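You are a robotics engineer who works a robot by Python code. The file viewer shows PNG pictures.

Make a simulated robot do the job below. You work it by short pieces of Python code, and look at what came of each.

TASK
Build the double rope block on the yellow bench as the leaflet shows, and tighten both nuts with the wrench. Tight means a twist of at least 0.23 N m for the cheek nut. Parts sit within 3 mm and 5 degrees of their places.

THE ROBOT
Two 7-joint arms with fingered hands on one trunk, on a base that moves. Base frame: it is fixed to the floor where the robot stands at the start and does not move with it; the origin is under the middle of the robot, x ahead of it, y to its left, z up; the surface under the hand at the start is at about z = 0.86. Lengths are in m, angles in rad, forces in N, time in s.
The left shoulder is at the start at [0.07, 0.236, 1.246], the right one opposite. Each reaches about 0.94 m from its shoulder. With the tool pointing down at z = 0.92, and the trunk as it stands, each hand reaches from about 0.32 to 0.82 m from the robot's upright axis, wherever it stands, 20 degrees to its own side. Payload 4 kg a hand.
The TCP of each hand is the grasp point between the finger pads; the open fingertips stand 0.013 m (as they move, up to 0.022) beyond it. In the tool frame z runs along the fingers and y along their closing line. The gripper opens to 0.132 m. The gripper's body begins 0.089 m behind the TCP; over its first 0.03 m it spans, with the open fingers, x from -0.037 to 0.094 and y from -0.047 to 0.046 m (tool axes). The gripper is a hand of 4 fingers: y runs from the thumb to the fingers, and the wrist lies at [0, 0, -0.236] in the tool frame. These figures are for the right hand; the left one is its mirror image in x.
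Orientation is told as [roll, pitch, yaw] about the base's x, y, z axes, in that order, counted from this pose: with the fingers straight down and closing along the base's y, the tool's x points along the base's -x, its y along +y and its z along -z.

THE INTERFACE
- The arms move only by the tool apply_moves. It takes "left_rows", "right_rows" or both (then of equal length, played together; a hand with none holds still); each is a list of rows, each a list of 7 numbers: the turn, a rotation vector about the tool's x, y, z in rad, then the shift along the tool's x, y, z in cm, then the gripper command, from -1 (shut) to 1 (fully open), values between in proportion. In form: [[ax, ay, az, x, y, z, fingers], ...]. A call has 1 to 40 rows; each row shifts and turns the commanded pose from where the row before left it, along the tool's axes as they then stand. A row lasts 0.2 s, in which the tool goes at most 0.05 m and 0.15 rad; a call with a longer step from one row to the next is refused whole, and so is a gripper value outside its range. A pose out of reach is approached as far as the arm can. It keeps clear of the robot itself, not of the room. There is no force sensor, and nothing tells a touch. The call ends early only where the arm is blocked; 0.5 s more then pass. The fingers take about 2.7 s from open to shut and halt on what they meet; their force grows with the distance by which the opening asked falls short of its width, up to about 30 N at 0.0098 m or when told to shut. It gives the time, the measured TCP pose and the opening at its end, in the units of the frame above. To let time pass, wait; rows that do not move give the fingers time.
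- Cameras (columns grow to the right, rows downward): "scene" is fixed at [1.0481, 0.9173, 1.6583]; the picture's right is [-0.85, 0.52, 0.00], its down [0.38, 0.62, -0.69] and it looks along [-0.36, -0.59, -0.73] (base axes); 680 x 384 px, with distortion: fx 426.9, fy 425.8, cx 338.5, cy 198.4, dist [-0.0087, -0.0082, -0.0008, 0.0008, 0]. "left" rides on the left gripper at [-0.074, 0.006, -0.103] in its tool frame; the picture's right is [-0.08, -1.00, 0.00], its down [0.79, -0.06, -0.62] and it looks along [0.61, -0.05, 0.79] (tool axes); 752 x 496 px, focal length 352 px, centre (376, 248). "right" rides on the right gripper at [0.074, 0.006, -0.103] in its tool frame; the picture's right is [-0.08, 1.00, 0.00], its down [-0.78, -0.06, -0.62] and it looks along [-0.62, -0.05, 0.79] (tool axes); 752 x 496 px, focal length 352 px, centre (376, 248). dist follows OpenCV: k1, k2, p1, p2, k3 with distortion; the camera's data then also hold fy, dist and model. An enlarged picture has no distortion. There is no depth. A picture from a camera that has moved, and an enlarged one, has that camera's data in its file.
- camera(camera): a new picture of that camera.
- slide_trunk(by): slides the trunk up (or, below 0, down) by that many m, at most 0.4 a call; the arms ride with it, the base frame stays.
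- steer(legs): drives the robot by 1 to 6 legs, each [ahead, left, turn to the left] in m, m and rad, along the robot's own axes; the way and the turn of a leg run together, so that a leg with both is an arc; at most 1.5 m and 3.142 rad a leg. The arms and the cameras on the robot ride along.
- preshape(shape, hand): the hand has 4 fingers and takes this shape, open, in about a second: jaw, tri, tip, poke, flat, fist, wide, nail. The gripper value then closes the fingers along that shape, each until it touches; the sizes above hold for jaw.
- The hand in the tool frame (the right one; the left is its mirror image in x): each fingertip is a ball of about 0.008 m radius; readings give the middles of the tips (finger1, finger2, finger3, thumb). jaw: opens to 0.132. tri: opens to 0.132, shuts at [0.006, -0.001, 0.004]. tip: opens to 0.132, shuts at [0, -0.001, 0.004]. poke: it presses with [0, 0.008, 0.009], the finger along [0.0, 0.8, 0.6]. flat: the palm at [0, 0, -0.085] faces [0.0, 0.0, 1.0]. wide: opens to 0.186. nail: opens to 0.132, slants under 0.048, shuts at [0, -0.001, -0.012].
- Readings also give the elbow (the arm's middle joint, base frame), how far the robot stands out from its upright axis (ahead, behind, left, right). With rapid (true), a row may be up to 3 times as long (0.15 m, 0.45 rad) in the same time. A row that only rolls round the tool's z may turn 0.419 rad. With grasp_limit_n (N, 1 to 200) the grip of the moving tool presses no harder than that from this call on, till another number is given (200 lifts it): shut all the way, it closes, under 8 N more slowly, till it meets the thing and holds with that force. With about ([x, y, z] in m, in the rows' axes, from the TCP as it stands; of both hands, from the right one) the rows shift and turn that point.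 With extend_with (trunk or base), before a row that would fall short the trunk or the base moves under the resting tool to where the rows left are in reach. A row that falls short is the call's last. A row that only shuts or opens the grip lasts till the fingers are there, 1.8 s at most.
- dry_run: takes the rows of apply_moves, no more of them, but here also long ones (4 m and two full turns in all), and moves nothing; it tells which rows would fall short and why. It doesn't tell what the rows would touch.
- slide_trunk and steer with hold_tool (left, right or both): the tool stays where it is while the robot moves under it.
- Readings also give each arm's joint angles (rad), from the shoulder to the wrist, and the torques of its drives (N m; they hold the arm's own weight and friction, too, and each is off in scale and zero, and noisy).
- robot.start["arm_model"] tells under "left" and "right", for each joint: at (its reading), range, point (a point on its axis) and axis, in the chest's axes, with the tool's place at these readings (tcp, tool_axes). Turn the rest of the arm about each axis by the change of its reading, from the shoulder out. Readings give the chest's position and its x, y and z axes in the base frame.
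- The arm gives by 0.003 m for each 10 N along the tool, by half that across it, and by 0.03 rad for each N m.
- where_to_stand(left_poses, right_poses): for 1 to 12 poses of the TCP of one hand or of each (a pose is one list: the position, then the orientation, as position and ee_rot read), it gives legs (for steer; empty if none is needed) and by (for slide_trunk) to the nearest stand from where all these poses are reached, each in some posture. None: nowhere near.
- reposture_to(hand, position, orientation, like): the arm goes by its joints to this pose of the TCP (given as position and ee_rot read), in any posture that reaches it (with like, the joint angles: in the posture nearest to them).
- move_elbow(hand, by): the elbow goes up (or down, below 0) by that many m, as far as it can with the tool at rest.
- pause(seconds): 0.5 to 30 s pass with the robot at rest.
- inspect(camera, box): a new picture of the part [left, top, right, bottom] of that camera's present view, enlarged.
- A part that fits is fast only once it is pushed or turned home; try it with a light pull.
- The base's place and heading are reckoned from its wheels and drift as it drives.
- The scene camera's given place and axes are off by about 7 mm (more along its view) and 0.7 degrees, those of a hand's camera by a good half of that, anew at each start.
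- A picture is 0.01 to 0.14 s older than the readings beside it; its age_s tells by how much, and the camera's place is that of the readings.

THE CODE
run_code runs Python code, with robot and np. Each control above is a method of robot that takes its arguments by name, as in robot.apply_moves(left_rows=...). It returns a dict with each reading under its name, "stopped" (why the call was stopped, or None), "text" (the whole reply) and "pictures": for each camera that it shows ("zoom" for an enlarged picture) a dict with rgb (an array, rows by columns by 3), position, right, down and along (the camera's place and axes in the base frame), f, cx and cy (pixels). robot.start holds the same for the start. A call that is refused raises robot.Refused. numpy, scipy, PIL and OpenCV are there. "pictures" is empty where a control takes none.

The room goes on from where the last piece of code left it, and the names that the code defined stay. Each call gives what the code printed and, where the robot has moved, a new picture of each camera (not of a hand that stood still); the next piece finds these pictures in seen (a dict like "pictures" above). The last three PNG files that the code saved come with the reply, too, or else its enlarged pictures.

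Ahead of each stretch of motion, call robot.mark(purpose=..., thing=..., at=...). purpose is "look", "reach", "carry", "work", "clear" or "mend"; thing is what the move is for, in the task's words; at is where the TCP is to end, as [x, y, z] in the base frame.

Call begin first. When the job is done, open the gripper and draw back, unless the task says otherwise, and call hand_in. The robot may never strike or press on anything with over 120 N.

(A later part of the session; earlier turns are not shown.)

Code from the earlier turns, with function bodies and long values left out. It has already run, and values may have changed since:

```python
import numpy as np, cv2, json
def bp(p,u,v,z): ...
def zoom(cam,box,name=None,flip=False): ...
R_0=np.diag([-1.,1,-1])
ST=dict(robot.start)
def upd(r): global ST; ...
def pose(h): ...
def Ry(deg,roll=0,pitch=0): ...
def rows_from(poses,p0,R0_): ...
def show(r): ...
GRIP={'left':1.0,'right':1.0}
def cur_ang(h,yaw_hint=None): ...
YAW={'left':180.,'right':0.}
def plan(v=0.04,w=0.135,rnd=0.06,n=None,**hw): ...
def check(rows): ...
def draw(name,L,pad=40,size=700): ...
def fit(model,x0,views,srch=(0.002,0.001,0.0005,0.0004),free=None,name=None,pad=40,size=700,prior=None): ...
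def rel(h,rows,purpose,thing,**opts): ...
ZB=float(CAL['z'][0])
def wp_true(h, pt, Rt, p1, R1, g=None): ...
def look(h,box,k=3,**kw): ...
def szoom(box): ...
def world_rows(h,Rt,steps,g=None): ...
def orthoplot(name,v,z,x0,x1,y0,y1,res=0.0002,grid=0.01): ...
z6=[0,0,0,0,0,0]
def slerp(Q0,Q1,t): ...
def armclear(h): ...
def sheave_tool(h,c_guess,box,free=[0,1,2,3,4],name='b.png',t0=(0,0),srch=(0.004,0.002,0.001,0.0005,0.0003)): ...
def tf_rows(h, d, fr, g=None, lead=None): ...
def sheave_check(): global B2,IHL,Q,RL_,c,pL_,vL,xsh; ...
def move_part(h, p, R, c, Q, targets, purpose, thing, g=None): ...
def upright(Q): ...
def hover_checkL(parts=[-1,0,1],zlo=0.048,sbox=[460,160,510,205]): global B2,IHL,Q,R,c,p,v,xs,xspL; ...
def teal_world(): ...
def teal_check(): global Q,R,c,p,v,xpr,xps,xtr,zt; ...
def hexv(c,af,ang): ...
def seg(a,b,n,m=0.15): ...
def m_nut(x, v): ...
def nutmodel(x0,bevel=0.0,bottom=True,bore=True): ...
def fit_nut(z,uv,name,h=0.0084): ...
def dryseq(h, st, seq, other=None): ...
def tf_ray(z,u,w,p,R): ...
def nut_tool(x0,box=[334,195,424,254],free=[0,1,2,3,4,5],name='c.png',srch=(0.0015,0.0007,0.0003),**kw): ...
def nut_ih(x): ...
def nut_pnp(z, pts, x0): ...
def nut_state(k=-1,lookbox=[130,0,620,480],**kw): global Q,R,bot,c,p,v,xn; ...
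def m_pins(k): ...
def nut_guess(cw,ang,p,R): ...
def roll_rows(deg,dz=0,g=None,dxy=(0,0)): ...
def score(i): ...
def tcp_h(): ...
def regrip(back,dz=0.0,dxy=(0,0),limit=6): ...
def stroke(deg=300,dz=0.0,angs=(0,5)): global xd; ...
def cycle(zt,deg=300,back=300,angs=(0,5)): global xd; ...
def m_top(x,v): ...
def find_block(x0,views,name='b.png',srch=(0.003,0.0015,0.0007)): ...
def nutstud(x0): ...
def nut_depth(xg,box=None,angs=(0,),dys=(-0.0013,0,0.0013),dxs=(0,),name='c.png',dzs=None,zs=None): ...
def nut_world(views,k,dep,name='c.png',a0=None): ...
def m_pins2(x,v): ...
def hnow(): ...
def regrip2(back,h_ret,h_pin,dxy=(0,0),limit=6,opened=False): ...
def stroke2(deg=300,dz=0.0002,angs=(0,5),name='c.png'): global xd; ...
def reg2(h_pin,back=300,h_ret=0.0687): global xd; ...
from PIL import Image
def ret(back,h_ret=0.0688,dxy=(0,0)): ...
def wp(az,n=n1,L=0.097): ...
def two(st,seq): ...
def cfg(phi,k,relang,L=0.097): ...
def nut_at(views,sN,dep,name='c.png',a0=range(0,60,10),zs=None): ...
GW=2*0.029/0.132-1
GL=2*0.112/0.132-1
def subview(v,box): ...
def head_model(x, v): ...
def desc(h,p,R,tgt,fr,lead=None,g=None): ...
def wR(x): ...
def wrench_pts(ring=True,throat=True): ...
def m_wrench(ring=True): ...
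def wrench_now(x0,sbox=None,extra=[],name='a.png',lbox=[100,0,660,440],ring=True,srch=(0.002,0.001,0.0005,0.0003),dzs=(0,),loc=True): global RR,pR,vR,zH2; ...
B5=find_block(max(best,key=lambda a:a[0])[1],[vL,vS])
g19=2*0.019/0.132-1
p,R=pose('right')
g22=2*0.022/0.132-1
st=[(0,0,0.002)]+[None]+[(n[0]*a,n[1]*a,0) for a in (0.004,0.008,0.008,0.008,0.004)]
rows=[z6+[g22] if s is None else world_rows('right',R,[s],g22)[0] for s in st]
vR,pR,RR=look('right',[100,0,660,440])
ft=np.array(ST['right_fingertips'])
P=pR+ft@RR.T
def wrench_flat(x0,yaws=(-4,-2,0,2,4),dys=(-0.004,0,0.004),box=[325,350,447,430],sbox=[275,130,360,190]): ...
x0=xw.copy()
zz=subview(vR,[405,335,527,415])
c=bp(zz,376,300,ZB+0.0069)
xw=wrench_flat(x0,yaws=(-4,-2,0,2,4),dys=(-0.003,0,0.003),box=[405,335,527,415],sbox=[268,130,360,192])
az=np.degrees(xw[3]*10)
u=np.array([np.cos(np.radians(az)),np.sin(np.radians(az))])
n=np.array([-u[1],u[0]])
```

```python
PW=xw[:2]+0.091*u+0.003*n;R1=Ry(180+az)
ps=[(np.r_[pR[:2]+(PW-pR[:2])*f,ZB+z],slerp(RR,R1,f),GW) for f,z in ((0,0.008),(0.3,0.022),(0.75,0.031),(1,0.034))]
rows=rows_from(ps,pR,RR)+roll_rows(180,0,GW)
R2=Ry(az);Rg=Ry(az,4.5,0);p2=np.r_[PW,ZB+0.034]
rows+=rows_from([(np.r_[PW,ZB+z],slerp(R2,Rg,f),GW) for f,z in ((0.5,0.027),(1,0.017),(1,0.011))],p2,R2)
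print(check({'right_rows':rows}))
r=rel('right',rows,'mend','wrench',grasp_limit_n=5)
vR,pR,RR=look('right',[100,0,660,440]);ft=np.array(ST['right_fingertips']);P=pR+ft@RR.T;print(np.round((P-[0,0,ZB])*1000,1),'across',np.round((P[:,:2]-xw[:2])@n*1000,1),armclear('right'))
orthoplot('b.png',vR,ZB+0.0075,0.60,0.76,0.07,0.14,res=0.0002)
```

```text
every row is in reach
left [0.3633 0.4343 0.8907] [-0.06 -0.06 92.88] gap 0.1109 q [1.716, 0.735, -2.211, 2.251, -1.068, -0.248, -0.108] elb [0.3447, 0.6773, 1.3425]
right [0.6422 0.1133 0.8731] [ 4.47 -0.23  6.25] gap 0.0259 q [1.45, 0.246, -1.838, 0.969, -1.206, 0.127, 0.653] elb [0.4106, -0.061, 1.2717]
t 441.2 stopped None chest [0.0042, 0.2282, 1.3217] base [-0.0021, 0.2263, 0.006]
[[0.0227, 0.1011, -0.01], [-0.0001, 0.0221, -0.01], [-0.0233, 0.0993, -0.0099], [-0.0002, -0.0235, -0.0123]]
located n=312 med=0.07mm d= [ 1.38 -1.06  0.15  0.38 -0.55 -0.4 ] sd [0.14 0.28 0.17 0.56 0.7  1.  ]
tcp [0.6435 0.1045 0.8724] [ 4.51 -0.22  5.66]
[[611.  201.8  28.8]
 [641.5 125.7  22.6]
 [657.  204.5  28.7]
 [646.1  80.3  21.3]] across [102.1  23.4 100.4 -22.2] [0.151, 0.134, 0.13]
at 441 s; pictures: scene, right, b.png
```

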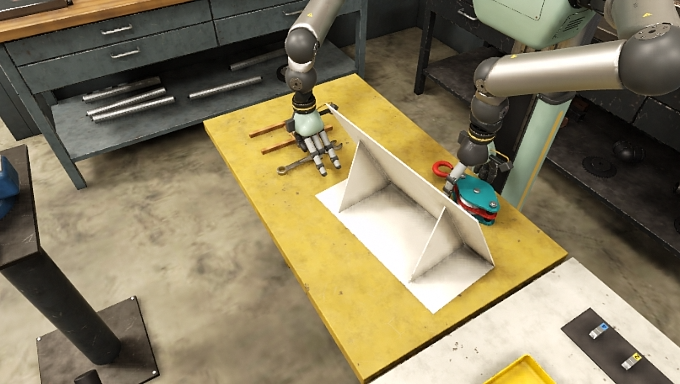

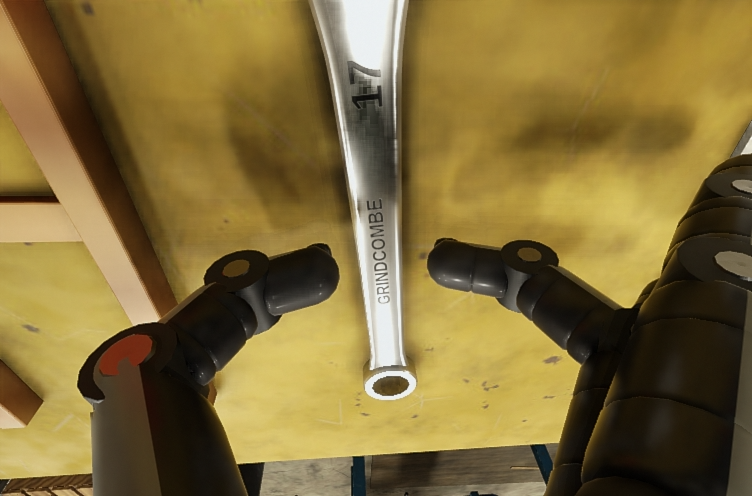

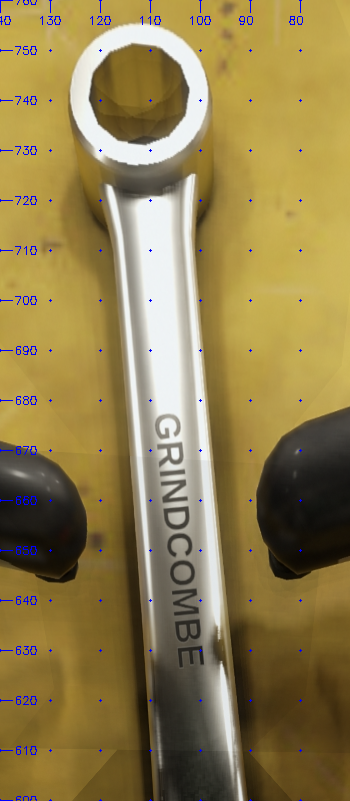

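```python
r=rel('right',world_rows('right',RR,[(0,-0.0003,-0.006),(0,0,-0.005),(0,0,-0.0027),(0,0,-0.0012)],GW)+[z6+[-1]],'mend','wrench',grasp_limit_n=5)
vR,pR,RR=look('right',[100,0,660,440]);ft=np.array(ST['right_fingertips']);P=pR+ft@RR.T;print(np.round((P-[0,0,ZB])*1000,1),'across',np.round((P[:,:2]-xw[:2])@n*1000,1),ST['right_joint torques'])
zoom('right',[270,190,500,340],'b.png');pass
```

```text
left [0.3631 0.4345 0.8907] [-0.06 -0.06 92.88] gap 0.1109 q [1.716, 0.733, -2.211, 2.251, -1.068, -0.246, -0.108] elb [0.3447, 0.6773, 1.3425]
right [0.6418 0.1138 0.8583] [ 4.47 -0.23  6.3 ] gap 0.0128 q [1.426, 0.23, -1.847, 0.934, -1.185, 0.126, 0.637] elb [0.412, -0.0577, 1.2626]
t 443.6 stopped None chest [0.004, 0.2285, 1.3217] base [-0.0021, 0.2263, 0.006]
[[0.0228, 0.0942, -0.0045], [-0.0001, 0.013, -0.0113], [-0.0232, 0.0968, -0.0057], [0.0004, -0.0175, -0.0133]]
located n=57 med=0.06mm d= [ 0.94 -1.16 -0.64 -1.28  0.47 -0.77] sd [0.3  0.38 0.29 0.92 1.26 1.53]
tcp [0.6429 0.1049 0.8579] [ 4.48 -0.24  5.65]
[[611.  195.7   8.2]
 [641.8 116.9   8.7]
 [656.5 202.7   9.8]
 [644.3  86.4   8.3]] across [ 96.1  14.6  98.6 -15.9] [23.5, -0.43, 7.21, 4.29, 0.01, -0.01, -0.21]
at 444 s; pictures: scene, right, b.png
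```

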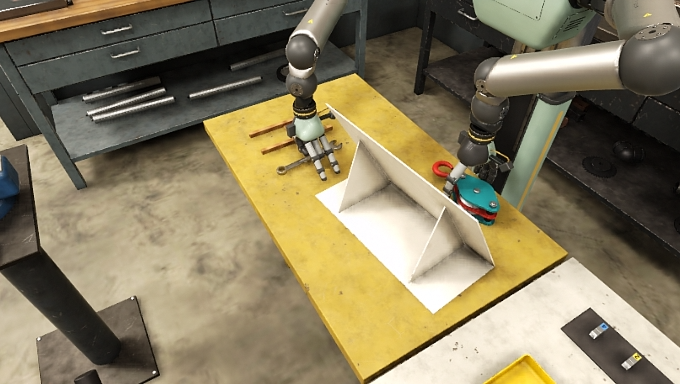

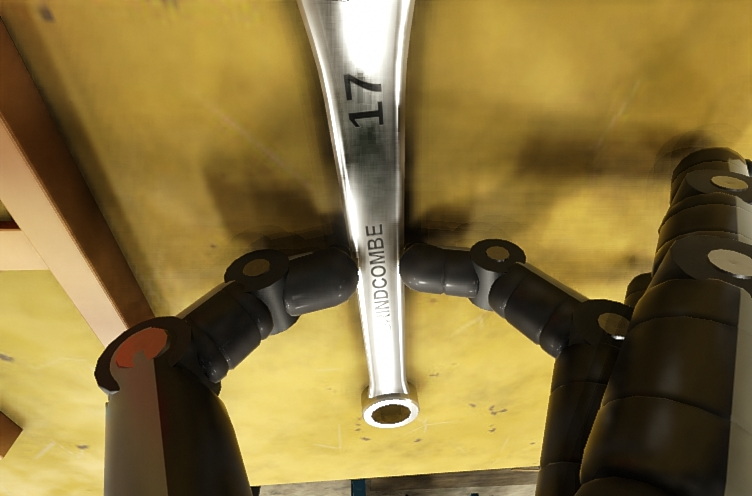

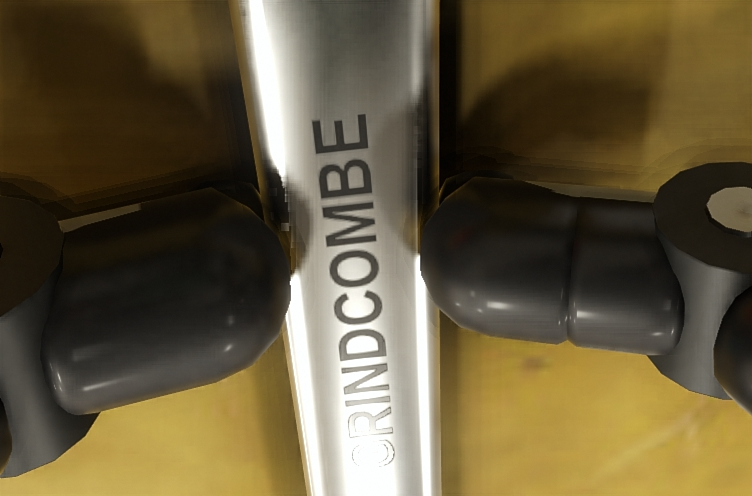

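```python
r=rel('right',world_rows('right',RR,[(0,0,0.004),(0,0,0.008),(0,0,0.008),(0,0,0.006)]),'carry','wrench')
vR,pR,RR=look('right',[100,0,660,440])
def wrench_air(x0,box,sbox,name='a.png',dzs=(-0.003,0,0.003),extra=[],ring=True):
    views=([subview(vR,box)] if box else [])+([szoom(sbox)] if sbox else [])+list(extra);best=[]
    for dz in dzs:
        xx=np.array(x0,float);xx[2]+=dz;xx[4]+=dz/0.092/10
        x,i=fit(m_wrench(ring),xx,views,srch=(0.002,0.001,0.0005,0.0003));best.append((score(i),x,i))
    _,x,i=max(best,key=lambda a:a[0]);print('wrench head top',np.round((x[:3]-[0,0,ZB])*1000,2),'yaw,pitch,roll',np.round(np.degrees(x[3:]*10),2),i)
    draw(name,[(v,m_wrench(ring)(x,v)[0]) for v in views],40,700);print('  in the riding frame',np.round(R_0@RR.T@(x[:3]-pR)*1000,1));return x
x0=xw.copy();x0[2]+=pR[2]-0.8579-0.0005
xa=wrench_air(x0,[330,370,452,450],[268,125,360,190])
```

```text
left [0.3634 0.4343 0.8907] [ 0.06 -0.06 92.88] gap 0.1109 q [1.716, 0.735, -2.211, 2.251, -1.068, -0.246, -0.108] elb [0.3447, 0.6773, 1.3425]
right [0.6425 0.1137 0.8826] [ 4.47 -0.23  6.25] gap 0.0113 q [1.464, 0.257, -1.822, 0.99, -1.227, 0.122, 0.658] elb [0.4112, -0.0637, 1.2773]
t 444.8 stopped None chest [0.0044, 0.2282, 1.3217] base [-0.0021, 0.2263, 0.006]
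[[0.0237, 0.0876, 0.0001], [-0.0006, 0.0124, -0.0116], [-0.0233, 0.087, -0.0002], [0.0004, -0.0175, -0.0133]]
located n=277 med=0.11mm d= [ 0.97  0.28 -1.02 -0.6  -0.18  1.19] sd [0.12 0.21 0.18 0.45 0.68 0.72]
tcp [0.6433 0.104  0.8828] [ 4.48 -0.22  5.68]
wrench head top [553.28  92.17  29.74] yaw,pitch,roll [ 5.95 -0.9  -1.79] n=129/192 med=0.042mm in=0.89
  in the riding frame [-90.7  -2.2   9. ]
at 445 s; pictures: scene, right, a.png
```

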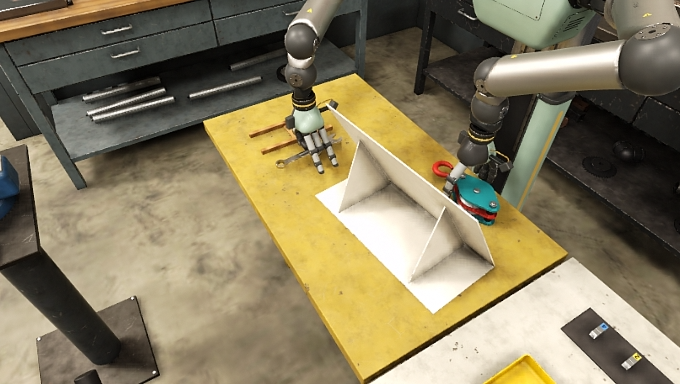

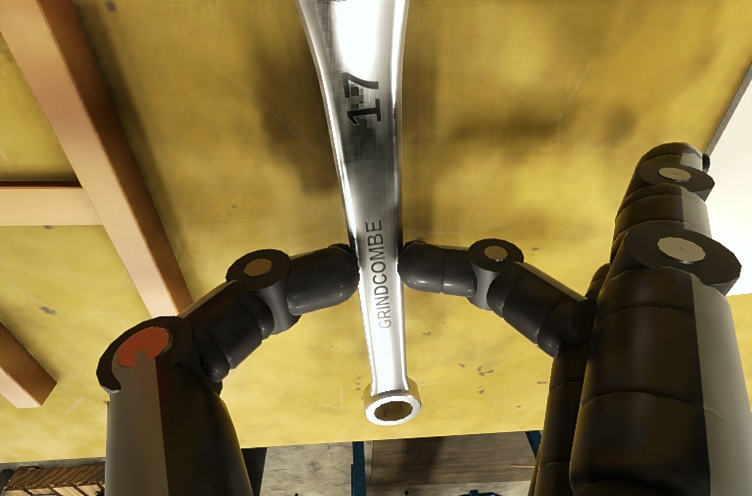

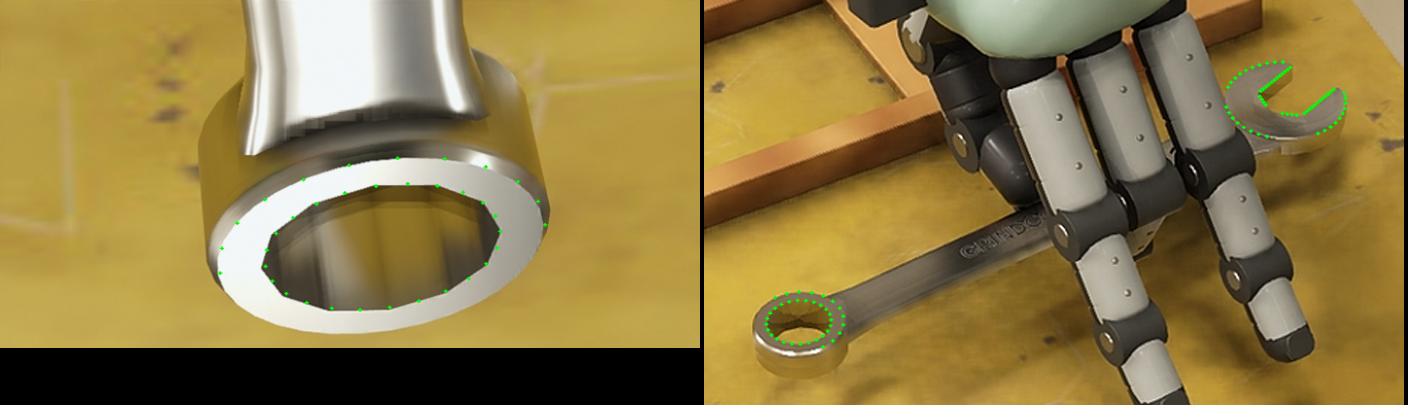

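```python
print(YAW)
Rp=Ry(-91.3,4.5,0)
w1=wp_true('right',pR,RR,[0.702,-0.008,ZB+0.0235],Rp,-1);print(w1)
rows,ends=plan(0.04,0.135,0.03,None,right=[w1])
rows=rows['right_rows']+world_rows('right',Rp,[(0,0,-0.005),(0,0,-0.005),(0,0,-0.0025)],-1)
print(len(rows),check({'right_rows':rows}))
r=rel('right',rows,'carry','wrench')
vR,pR,RR=look('right',[100,0,660,440]);ft=np.array(ST['right_fingertips']);P=pR+ft@RR.T;print(np.round((P-[0,0,ZB])*1000,1))
x0=np.array([0.702,0.083,ZB+0.019,np.radians(-91)/10,0,0]);Image.fromarray(szoom([240,105,340,175])['rgb']).save('b.png')
xa=wrench_air(x0,[330,360,452,440],[240,105,340,175])
```

```text
{'left': np.float64(92.87645859070645), 'right': np.float64(6.245239966925973)}
(array([0.7023, 0.0023, 0.8848]), array([  4.5125,  -0.0113, -90.7316]), -1)
18 every row is in reach
left [0.3638 0.433  0.8909] [ 0.06 -0.06 92.88] gap 0.1109 q [1.705, 0.731, -2.215, 2.244, -1.061, -0.255, -0.113] elb [0.3412, 0.6774, 1.3455]
right [0.701  0.0033 0.8717] [  4.53  -0.11 -90.47] gap 0.0113 q [1.337, 0.267, -1.532, 0.588, -1.292, -0.133, 1.883] elb [0.4049, -0.0686, 1.2479]
t 449.4 stopped None chest [0.0057, 0.2268, 1.3253] base [-0.0021, 0.2263, 0.006]
[[0.0237, 0.0876, 0.0001], [-0.0006, 0.0124, -0.0116], [-0.0233, 0.087, -0.0002], [0.0004, -0.0175, -0.0133]]
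located n=81 med=0.07mm d= [ 0.7  -0.26 -0.33  0.58 -0.78  0.89] sd [0.39 0.29 0.31 1.05 0.87 1.37]
tcp [ 0.7011 -0.0069  0.8721] [  4.43  -0.15 -91.08]
[[788.9  15.1  17.2]
 [712.5  -7.7  23.2]
 [787.3 -31.8  17.6]
 [682.6  -6.2  22.5]]
wrench head top [701.78  86.06  24.47] yaw,pitch,roll [-91.22   1.85  -4.59] n=82/192 med=0.142mm in=0.59
  in the riding frame [-93.    0.   14.1]
at 449 s; pictures: scene, right, b.png, a.png
```

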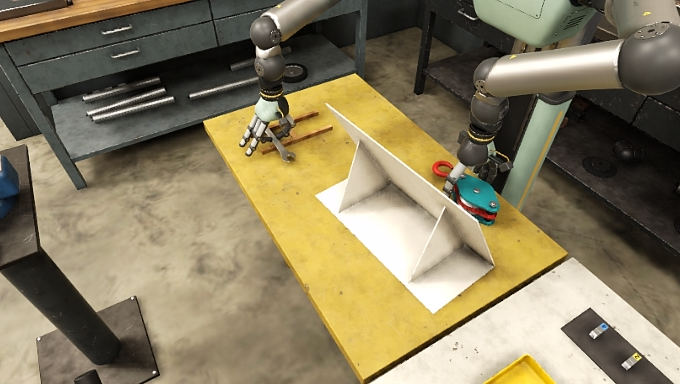

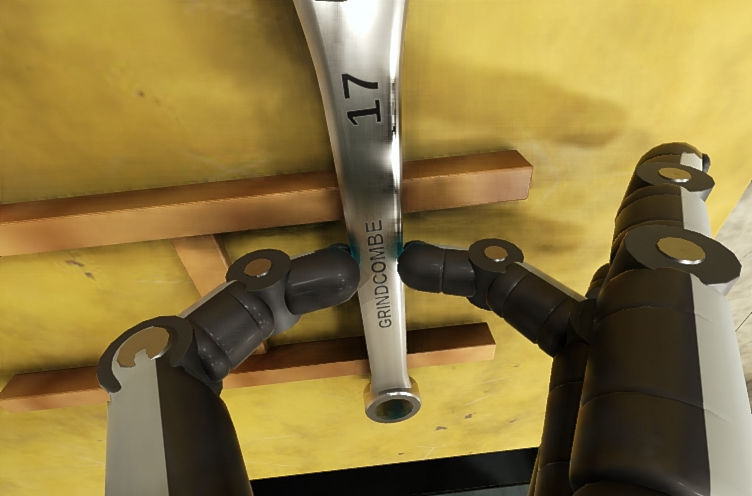

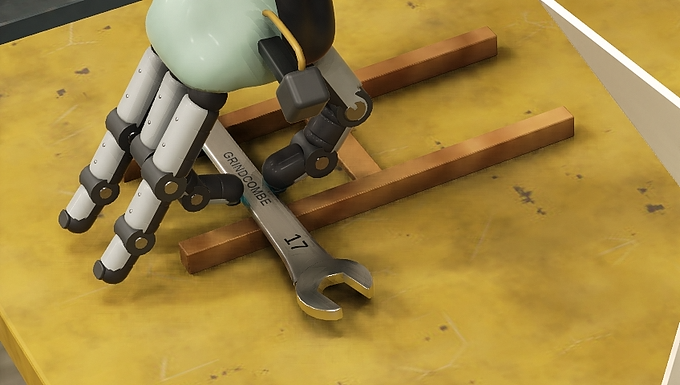

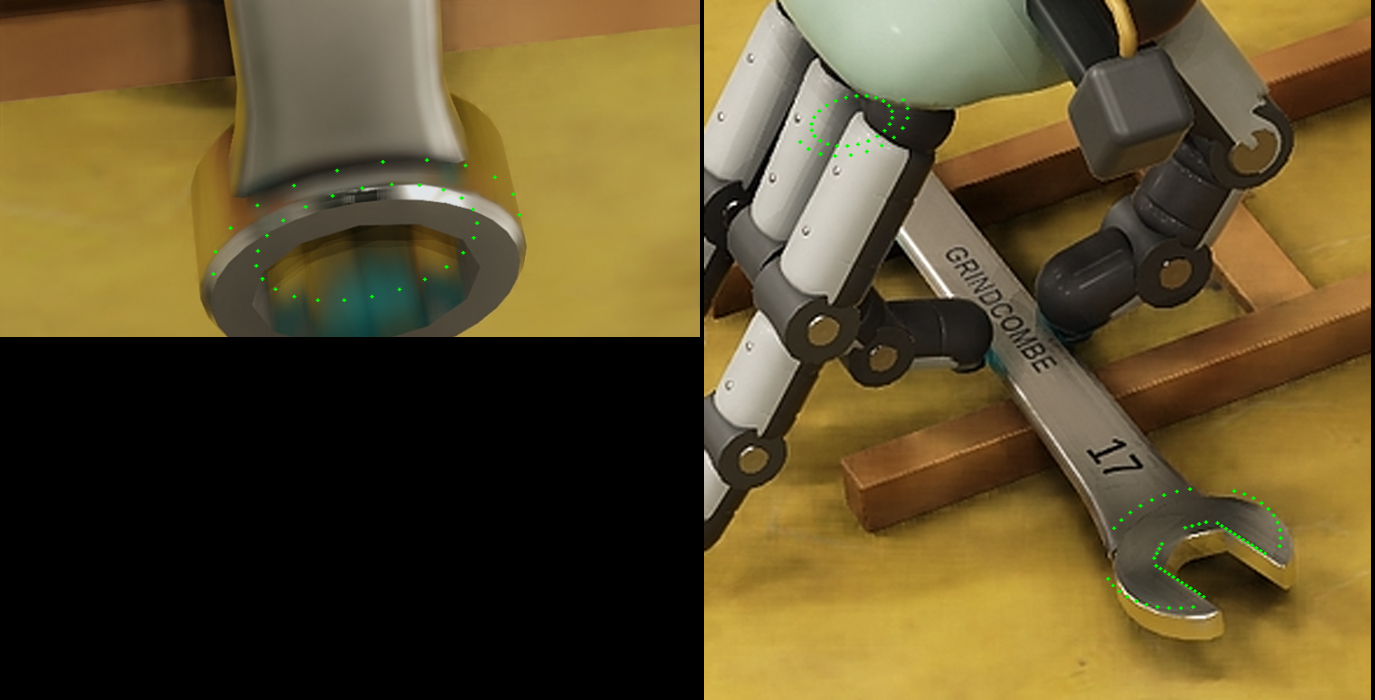

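```python
rows=world_rows('right',RR,[(0,0,-0.0015)],-1)+[z6+[GW]]
p1=pR+[0,0,-0.0015];R1=Ry(-91.3)
rows+=rows_from([(np.array([0.7013,y,ZB+z]),slerp(RR,R1,f),GW) for f,y,z in ((0,-0.007,0.020),(0.5,-0.015,0.035),(1,-0.027,0.044),(1,-0.032,0.046))],p1,RR)+roll_rows(-180,0,GW)
r=rel('right',rows,'mend','wrench',grasp_limit_n=5)
robot.mark(purpose='reach',thing='wrench',at=[0.7013,-0.032,0.881])
r=upd(robot.preshape(shape='jaw',hand='right'));GRIP['right']=1;show(r)
vR,pR,RR=look('right',[100,0,660,440])
x0=np.array([0.702,0.084,ZB+0.019,np.radians(-91)/10,0,0]);best=[]
zz=subview(vR,[330,320,452,400]);vS=szoom([240,105,340,175])
for dx in (-0.003,0,0.003):
  for dy in (-0.003,0,0.003):
    x,i=fit(m_wrench(),x0+[dx,dy,0,0,0,0],[zz,vS],srch=(0.003,0.0015,0.0006,0.0003));best.append((score(i),x,i))
_,xw,i=max(best,key=lambda a:a[0]);print('wrench',np.round((xw[:3]-[0,0,ZB])*1000,2),np.round(np.degrees(xw[3:]*10),2),i)
draw('a.png',[(v,m_wrench()(xw,v)[0]) for v in (zz,vS)],40,700)
orthoplot('b.png',vR,ZB+0.013,0.66,0.76,-0.11,0.06,res=0.0002)
```

```text
left [0.3638 0.433  0.891 ] [-0.06 -0.06 92.88] gap 0.1109 q [1.714, 0.733, -2.213, 2.25, -1.066, -0.25, -0.11] elb [0.34, 0.6797, 1.3429]
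right [ 0.7013 -0.024   0.9097] [ 0.11  0.   89.5 ] gap 0.0292 q [1.588, 0.211, -2.271, 0.674, -1.1, 0.536, -0.965] elb [0.4139, -0.0535, 1.3066]
t 454.0 stopped None chest [0.0046, 0.2277, 1.3223] base [-0.0021, 0.2263, 0.006]
[[0.0232, 0.1002, -0.0083], [-0.0005, 0.0231, -0.0108], [-0.0227, 0.0972, -0.0076], [0.0004, -0.0234, -0.0129]]
left [0.3637 0.4331 0.8909] [ 0.06 -0.06 92.88] gap 0.1109 q [1.714, 0.733, -2.213, 2.25, -1.066, -0.25, -0.11] elb [0.34, 0.6797, 1.3429]
right [ 0.7014 -0.024   0.9097] [ 0.06  0.06 89.21] gap 0.1304 q [1.588, 0.211, -2.271, 0.675, -1.1, 0.536, -0.962] elb [0.4139, -0.0535, 1.3066]
t 454.9 stopped None chest [0.0046, 0.2279, 1.3223] base [-0.0021, 0.2263, 0.006]
located n=856 med=0.08mm d= [-0.35 -0.52 -0.77  0.32  0.66  1.94] sd [0.1  0.05 0.08 0.25 0.19 0.28]
tcp [ 0.7018 -0.0328  0.9085] [ 0.05  0.01 88.7 ]
wrench [698.14  83.94  20.03] [-90.39  -0.09   2.32] n=146/192 med=0.119mm in=0.73
at 455 s; pictures: scene, right, a.png, b.png
```

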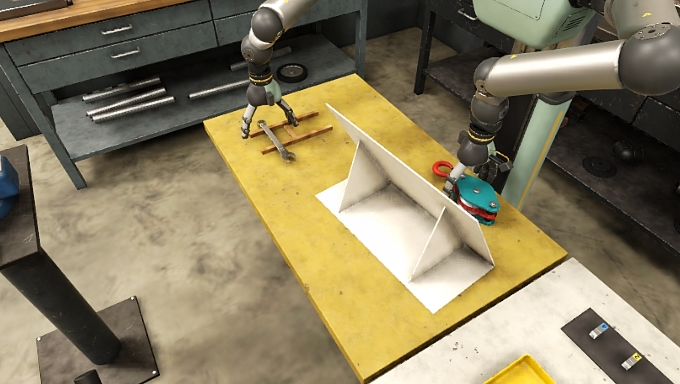

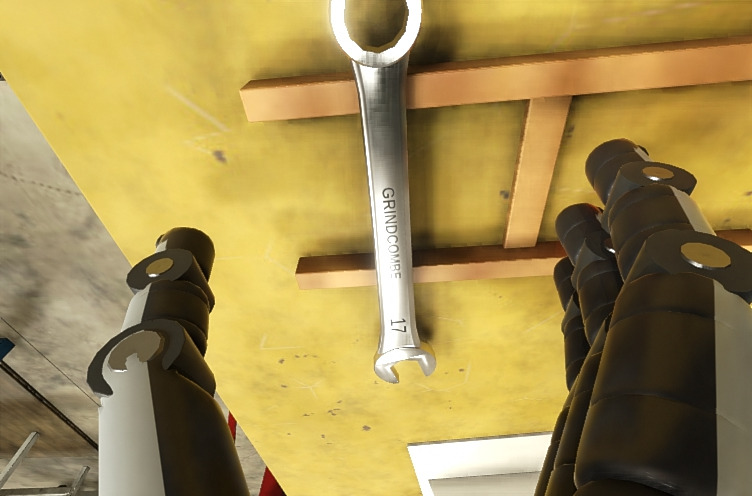

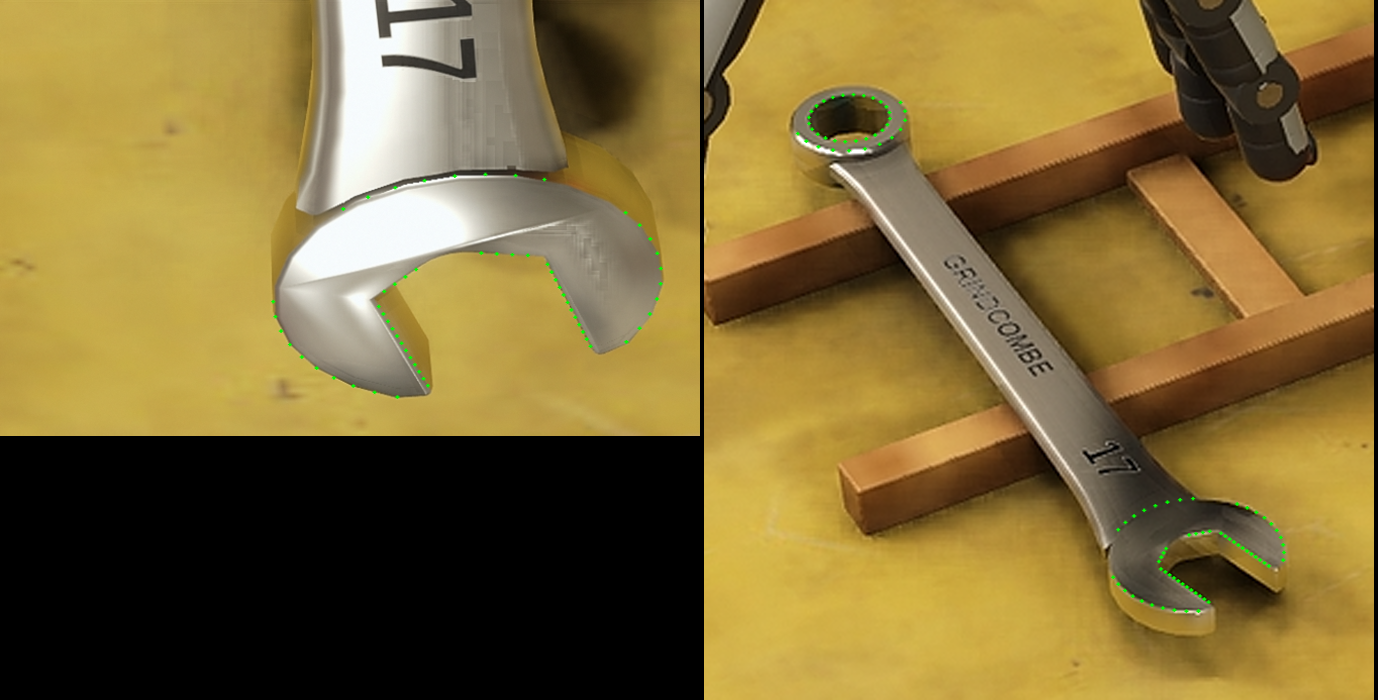

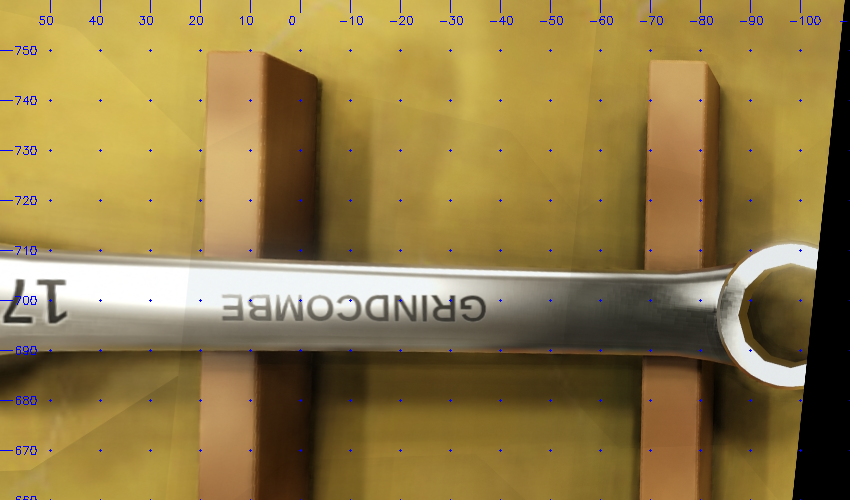

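```python
G34=2*0.034/0.132-1
tg=np.array([0.6980-0.001,-0.031,ZB+0.0205]);Rg=Ry(89.2,1.5,0)
fz=np.array([0.02,0.05,0.1,0.16,0.24,0.34,0.47,0.62,0.78,0.91,0.98,1]);fx=np.minimum(1,np.arange(1,13)/6)
ps=[(np.r_[pR[:2]+(tg-pR)[:2]*b,pR[2]+(tg-pR)[2]*a],slerp(RR,Rg,b),G34) for a,b in zip(fz,fx)]
r=rel('right',rows_from(ps,pR,RR),'reach','wrench',grasp_limit_n=200)
vR,pR,RR=look('right',[100,0,660,440]);ft=np.array(ST['right_fingertips']);P=pR+ft@RR.T;print(np.round((P-[0,0,ZB])*1000,1))
Image.fromarray(szoom([250,115,310,165])['rgb']).save('b.png')
```

```text
left [0.3637 0.4331 0.8909] [-0.06 -0.06 92.88] gap 0.1109 q [1.714, 0.733, -2.213, 2.25, -1.066, -0.25, -0.108] elb [0.34, 0.6797, 1.3429]
right [ 0.6968 -0.0189  0.8822] [ 1.32  0.   89.73] gap 0.0347 q [1.525, 0.159, -2.321, 0.578, -1.073, 0.595, -0.976] elb [0.4189, -0.0404, 1.2823]
t 457.8 stopped None chest [0.0046, 0.2278, 1.3223] base [-0.0021, 0.2263, 0.006]
[[0.0232, 0.0249, 0.005], [0.0006, 0.0246, 0.0049], [-0.0225, 0.0254, 0.0046], [-0.0001, -0.0273, 0.0039]]
located n=97 med=0.05mm d= [ 0.31  0.53 -0.02  0.13 -0.06  0.7 ] sd [0.29 0.22 0.3  1.04 1.04 0.95]
tcp [ 0.6972 -0.0301  0.8824] [ 1.34  0.02 89.12]
[[671.8 -52.9  16.6]
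 [672.5 -30.3  16.6]
 [672.   -7.2  16.9]
 [724.4 -30.4  16.4]]
at 458 s; pictures: scene, right, b.png
```

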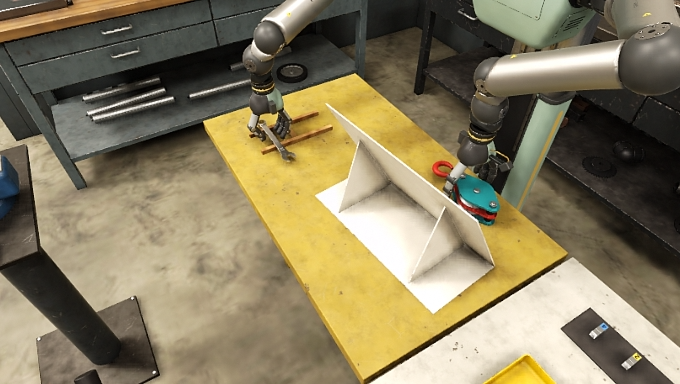

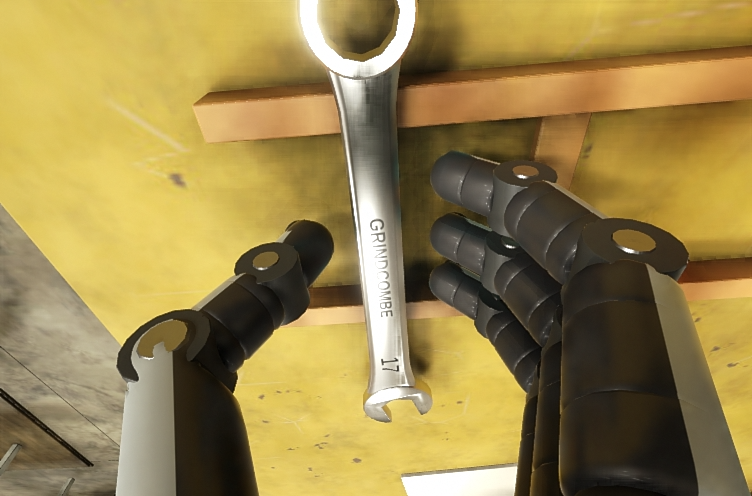

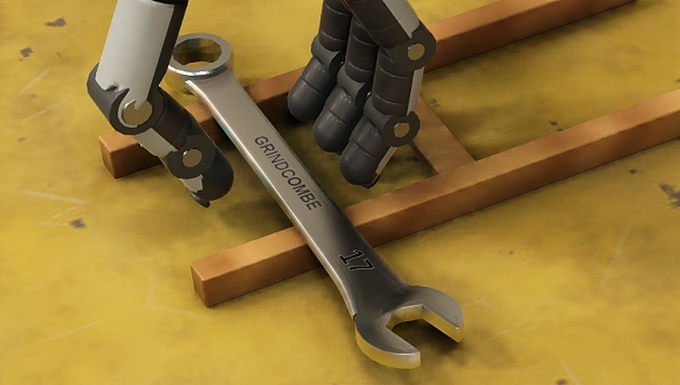

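```python
GH=2*0.0115/0.132-1
r=rel('right',world_rows('right',RR,[(0,0,-0.0015)],G34)+[z6+[GH]],'reach','wrench',grasp_limit_n=200)
vR,pR,RR=look('right',[100,0,660,440]);ft=np.array(ST['right_fingertips']);P=pR+ft@RR.T;print(np.round((P-[0,0,ZB])*1000,1))
BH=[336,360,458,440]
xa=wrench_air(xw,BH,[240,105,340,175],dzs=(0,))
zoom('right',[270,140,520,320],'b.png');pass
```

```text
left [0.3637 0.4332 0.8909] [ 0.06 -0.06 92.88] gap 0.1109 q [1.714, 0.733, -2.213, 2.25, -1.066, -0.25, -0.108] elb [0.34, 0.6797, 1.3429]
right [ 0.6976 -0.0206  0.8812] [ 1.32  0.   89.73] gap 0.0144 q [1.522, 0.157, -2.325, 0.571, -1.07, 0.599, -0.976] elb [0.4164, -0.0362, 1.2843]
t 459.2 stopped None chest [0.0047, 0.2279, 1.3223] base [-0.0021, 0.2263, 0.006]
[[0.0231, 0.0147, 0.0056], [0.0008, 0.0151, 0.0056], [-0.0236, 0.014, 0.0044], [0.0002, -0.0161, 0.0029]]
located n=70 med=0.07mm d= [-0.01 -0.19 -0.9  -0.64  0.19  0.39] sd [0.3  0.22 0.32 1.15 1.15 1.06]
tcp [ 0.6976 -0.0302  0.8812] [ 1.42  0.01 89.16]
[[682.4 -53.1  14.5]
 [682.3 -30.8  14.5]
 [683.8  -6.4  15.6]
 [713.6 -30.6  16.4]]
wrench head top [698.93  84.21  19.83] yaw,pitch,roll [-91.08  -0.32   2.97] n=144/192 med=0.058mm in=0.79
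  in the riding frame [114.4   0.3   0.1]
at 459 s; pictures: scene, right, a.png, b.png
```

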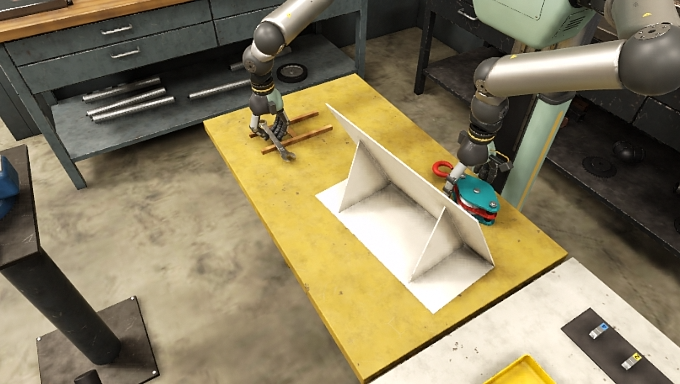

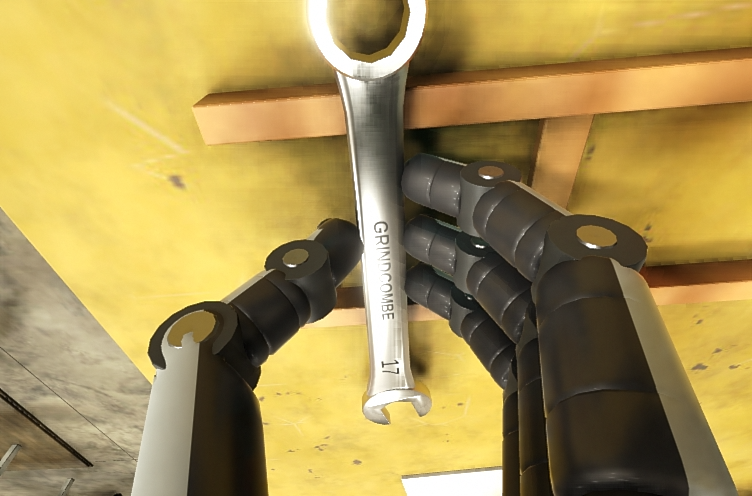

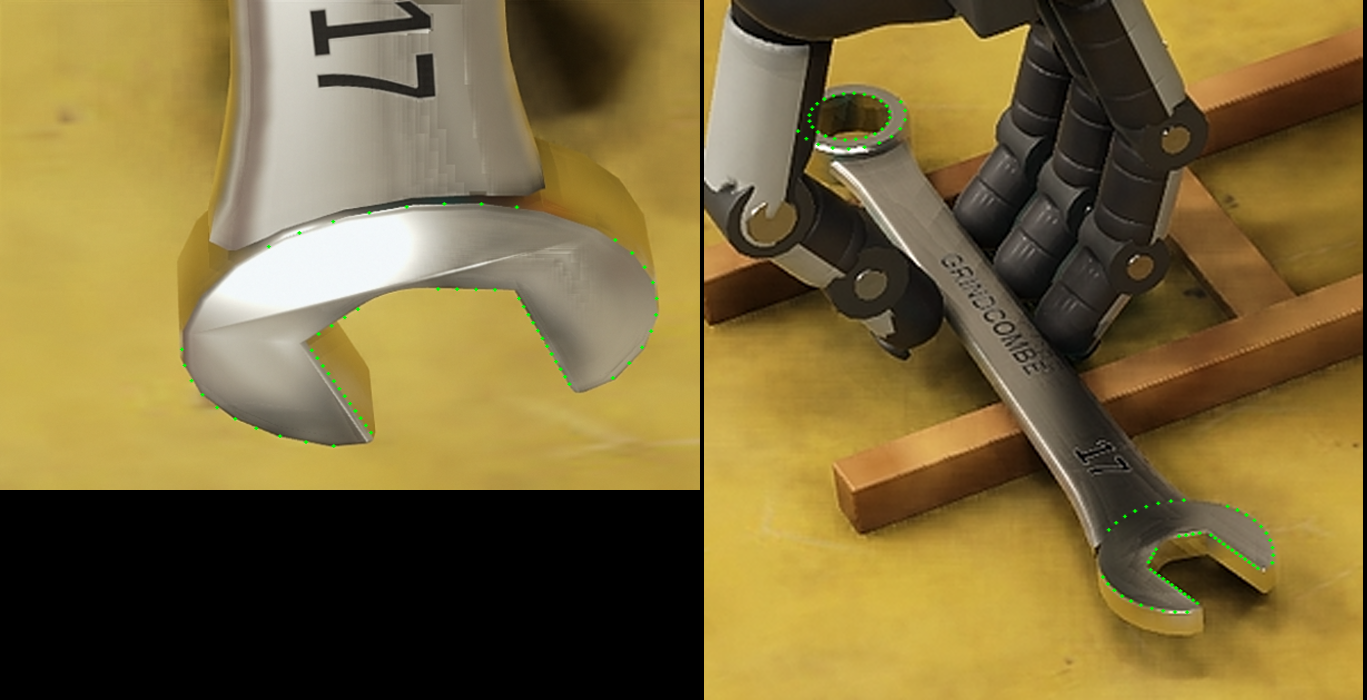

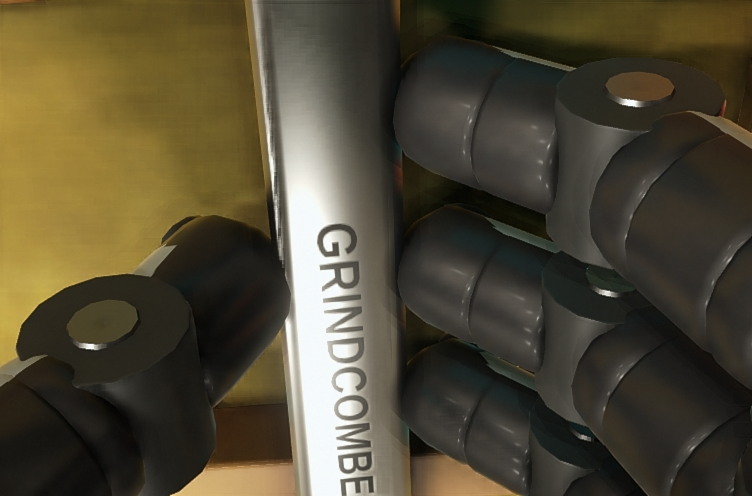

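```python
vL,pL,RL=look('left',[60,0,700,440]);th=np.degrees(B5[2]*10)
tg=np.r_[B5[:2],ZB+0.0312];Rg=Ry(90+th)
fx=np.array([0.25,0.65,0.95,1,1,1]);fy=np.array([0.05,0.25,0.5,0.75,0.93,1])
ps=[(pL+(tg-pL)*[a,b,a],slerp(RL,Rg,b),GL) for a,b in zip(fx,fy)]
rows={'left_rows':rows_from(ps,pL,RL),'right_rows':world_rows('right',RR,[(0,0,z) for z in (0.002,0.004,0.005,0.005,0.003,0.001)],GH)}
robot.mark(purpose='reach',thing='rope block',at=[float(a) for a in np.round(tg,4)])
r=upd(robot.apply_moves(**rows,grasp_limit_n=200));show(r);YAW['left']=cur_ang('left')[2]
vR,pR,RR=look('right',[100,0,660,440]);x0=xa.copy();x0[2]+=0.02
xa=wrench_air(x0,BH,[240,100,340,170],dzs=(-0.002,0,0.002));print(ST['right_fingertips'])
vL,pL,RL=look('left',[60,0,700,440]);B5=find_block(B5,[vL,szoom([420,140,520,230])])
print('block in the left frame',np.round(R_0@RL.T@(np.r_[B5[:2],ZB]-pL)*1000,1),ST['left_fingertips'])
```

```text
located n=601 med=0.16mm d= [-0.08 -0.5   0.76  2.44  0.83  2.8 ] sd [0.2  0.09 0.14 0.39 0.39 0.58]
tcp [0.3686 0.4283 0.8913] [-0.05 -0.06 92.27]
left [0.3782 0.481  0.8924] [ 0.06  0.   86.69] gap 0.1109 q [1.703, 0.892, -2.189, 2.204, -1.1, -0.227, -0.403] elb [0.3075, 0.7199, 1.3375]
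right [ 0.6973 -0.0209  0.902 ] [ 1.32  0.11 89.84] gap 0.0146 q [1.562, 0.182, -2.3, 0.625, -1.1, 0.578, -0.977] elb [0.4162, -0.0454, 1.3012]
t 460.8 stopped None chest [0.0052, 0.2282, 1.3243] base [-0.0021, 0.2263, 0.006]
located n=267 med=0.08mm d= [ 0.21 -0.34 -0.14  1.3  -1.69  0.99] sd [0.2  0.11 0.21 0.65 0.39 0.6 ]
tcp [ 0.6973 -0.0301  0.9004] [ 1.38  0.09 89.18]
wrench head top [697.49  84.12  34.62] yaw,pitch,roll [-90.4   -2.58   2.25] n=146/192 med=0.055mm in=0.73
  in the riding frame [114.2   1.4  -4.2]
[[0.023, 0.0138, 0.0044], [0.0003, 0.0143, 0.0041], [-0.0236, 0.014, 0.0044], [0.0002, -0.0161, 0.0029]]
located n=322 med=0.14mm d= [-0.52 -1.08  0.85 -0.38 -0.35  0.33] sd [0.2  0.1  0.16 0.49 0.41 0.56]
tcp [0.384  0.4754 0.8928] [ 0.15 -0.19 86.1 ]
block [384. 475.] -4.0 n=271/304 med=0.173mm in=0.53
block in the left frame [ -0.5  -0.1 -31.3] [[-0.023, 0.0638, 0.0055], [0.0005, 0.0639, 0.0063], [0.023, 0.0639, 0.0046], [-0.0003, -0.0664, 0.0037]]
at 461 s; pictures: scene, right, left, a.png, b.png
```

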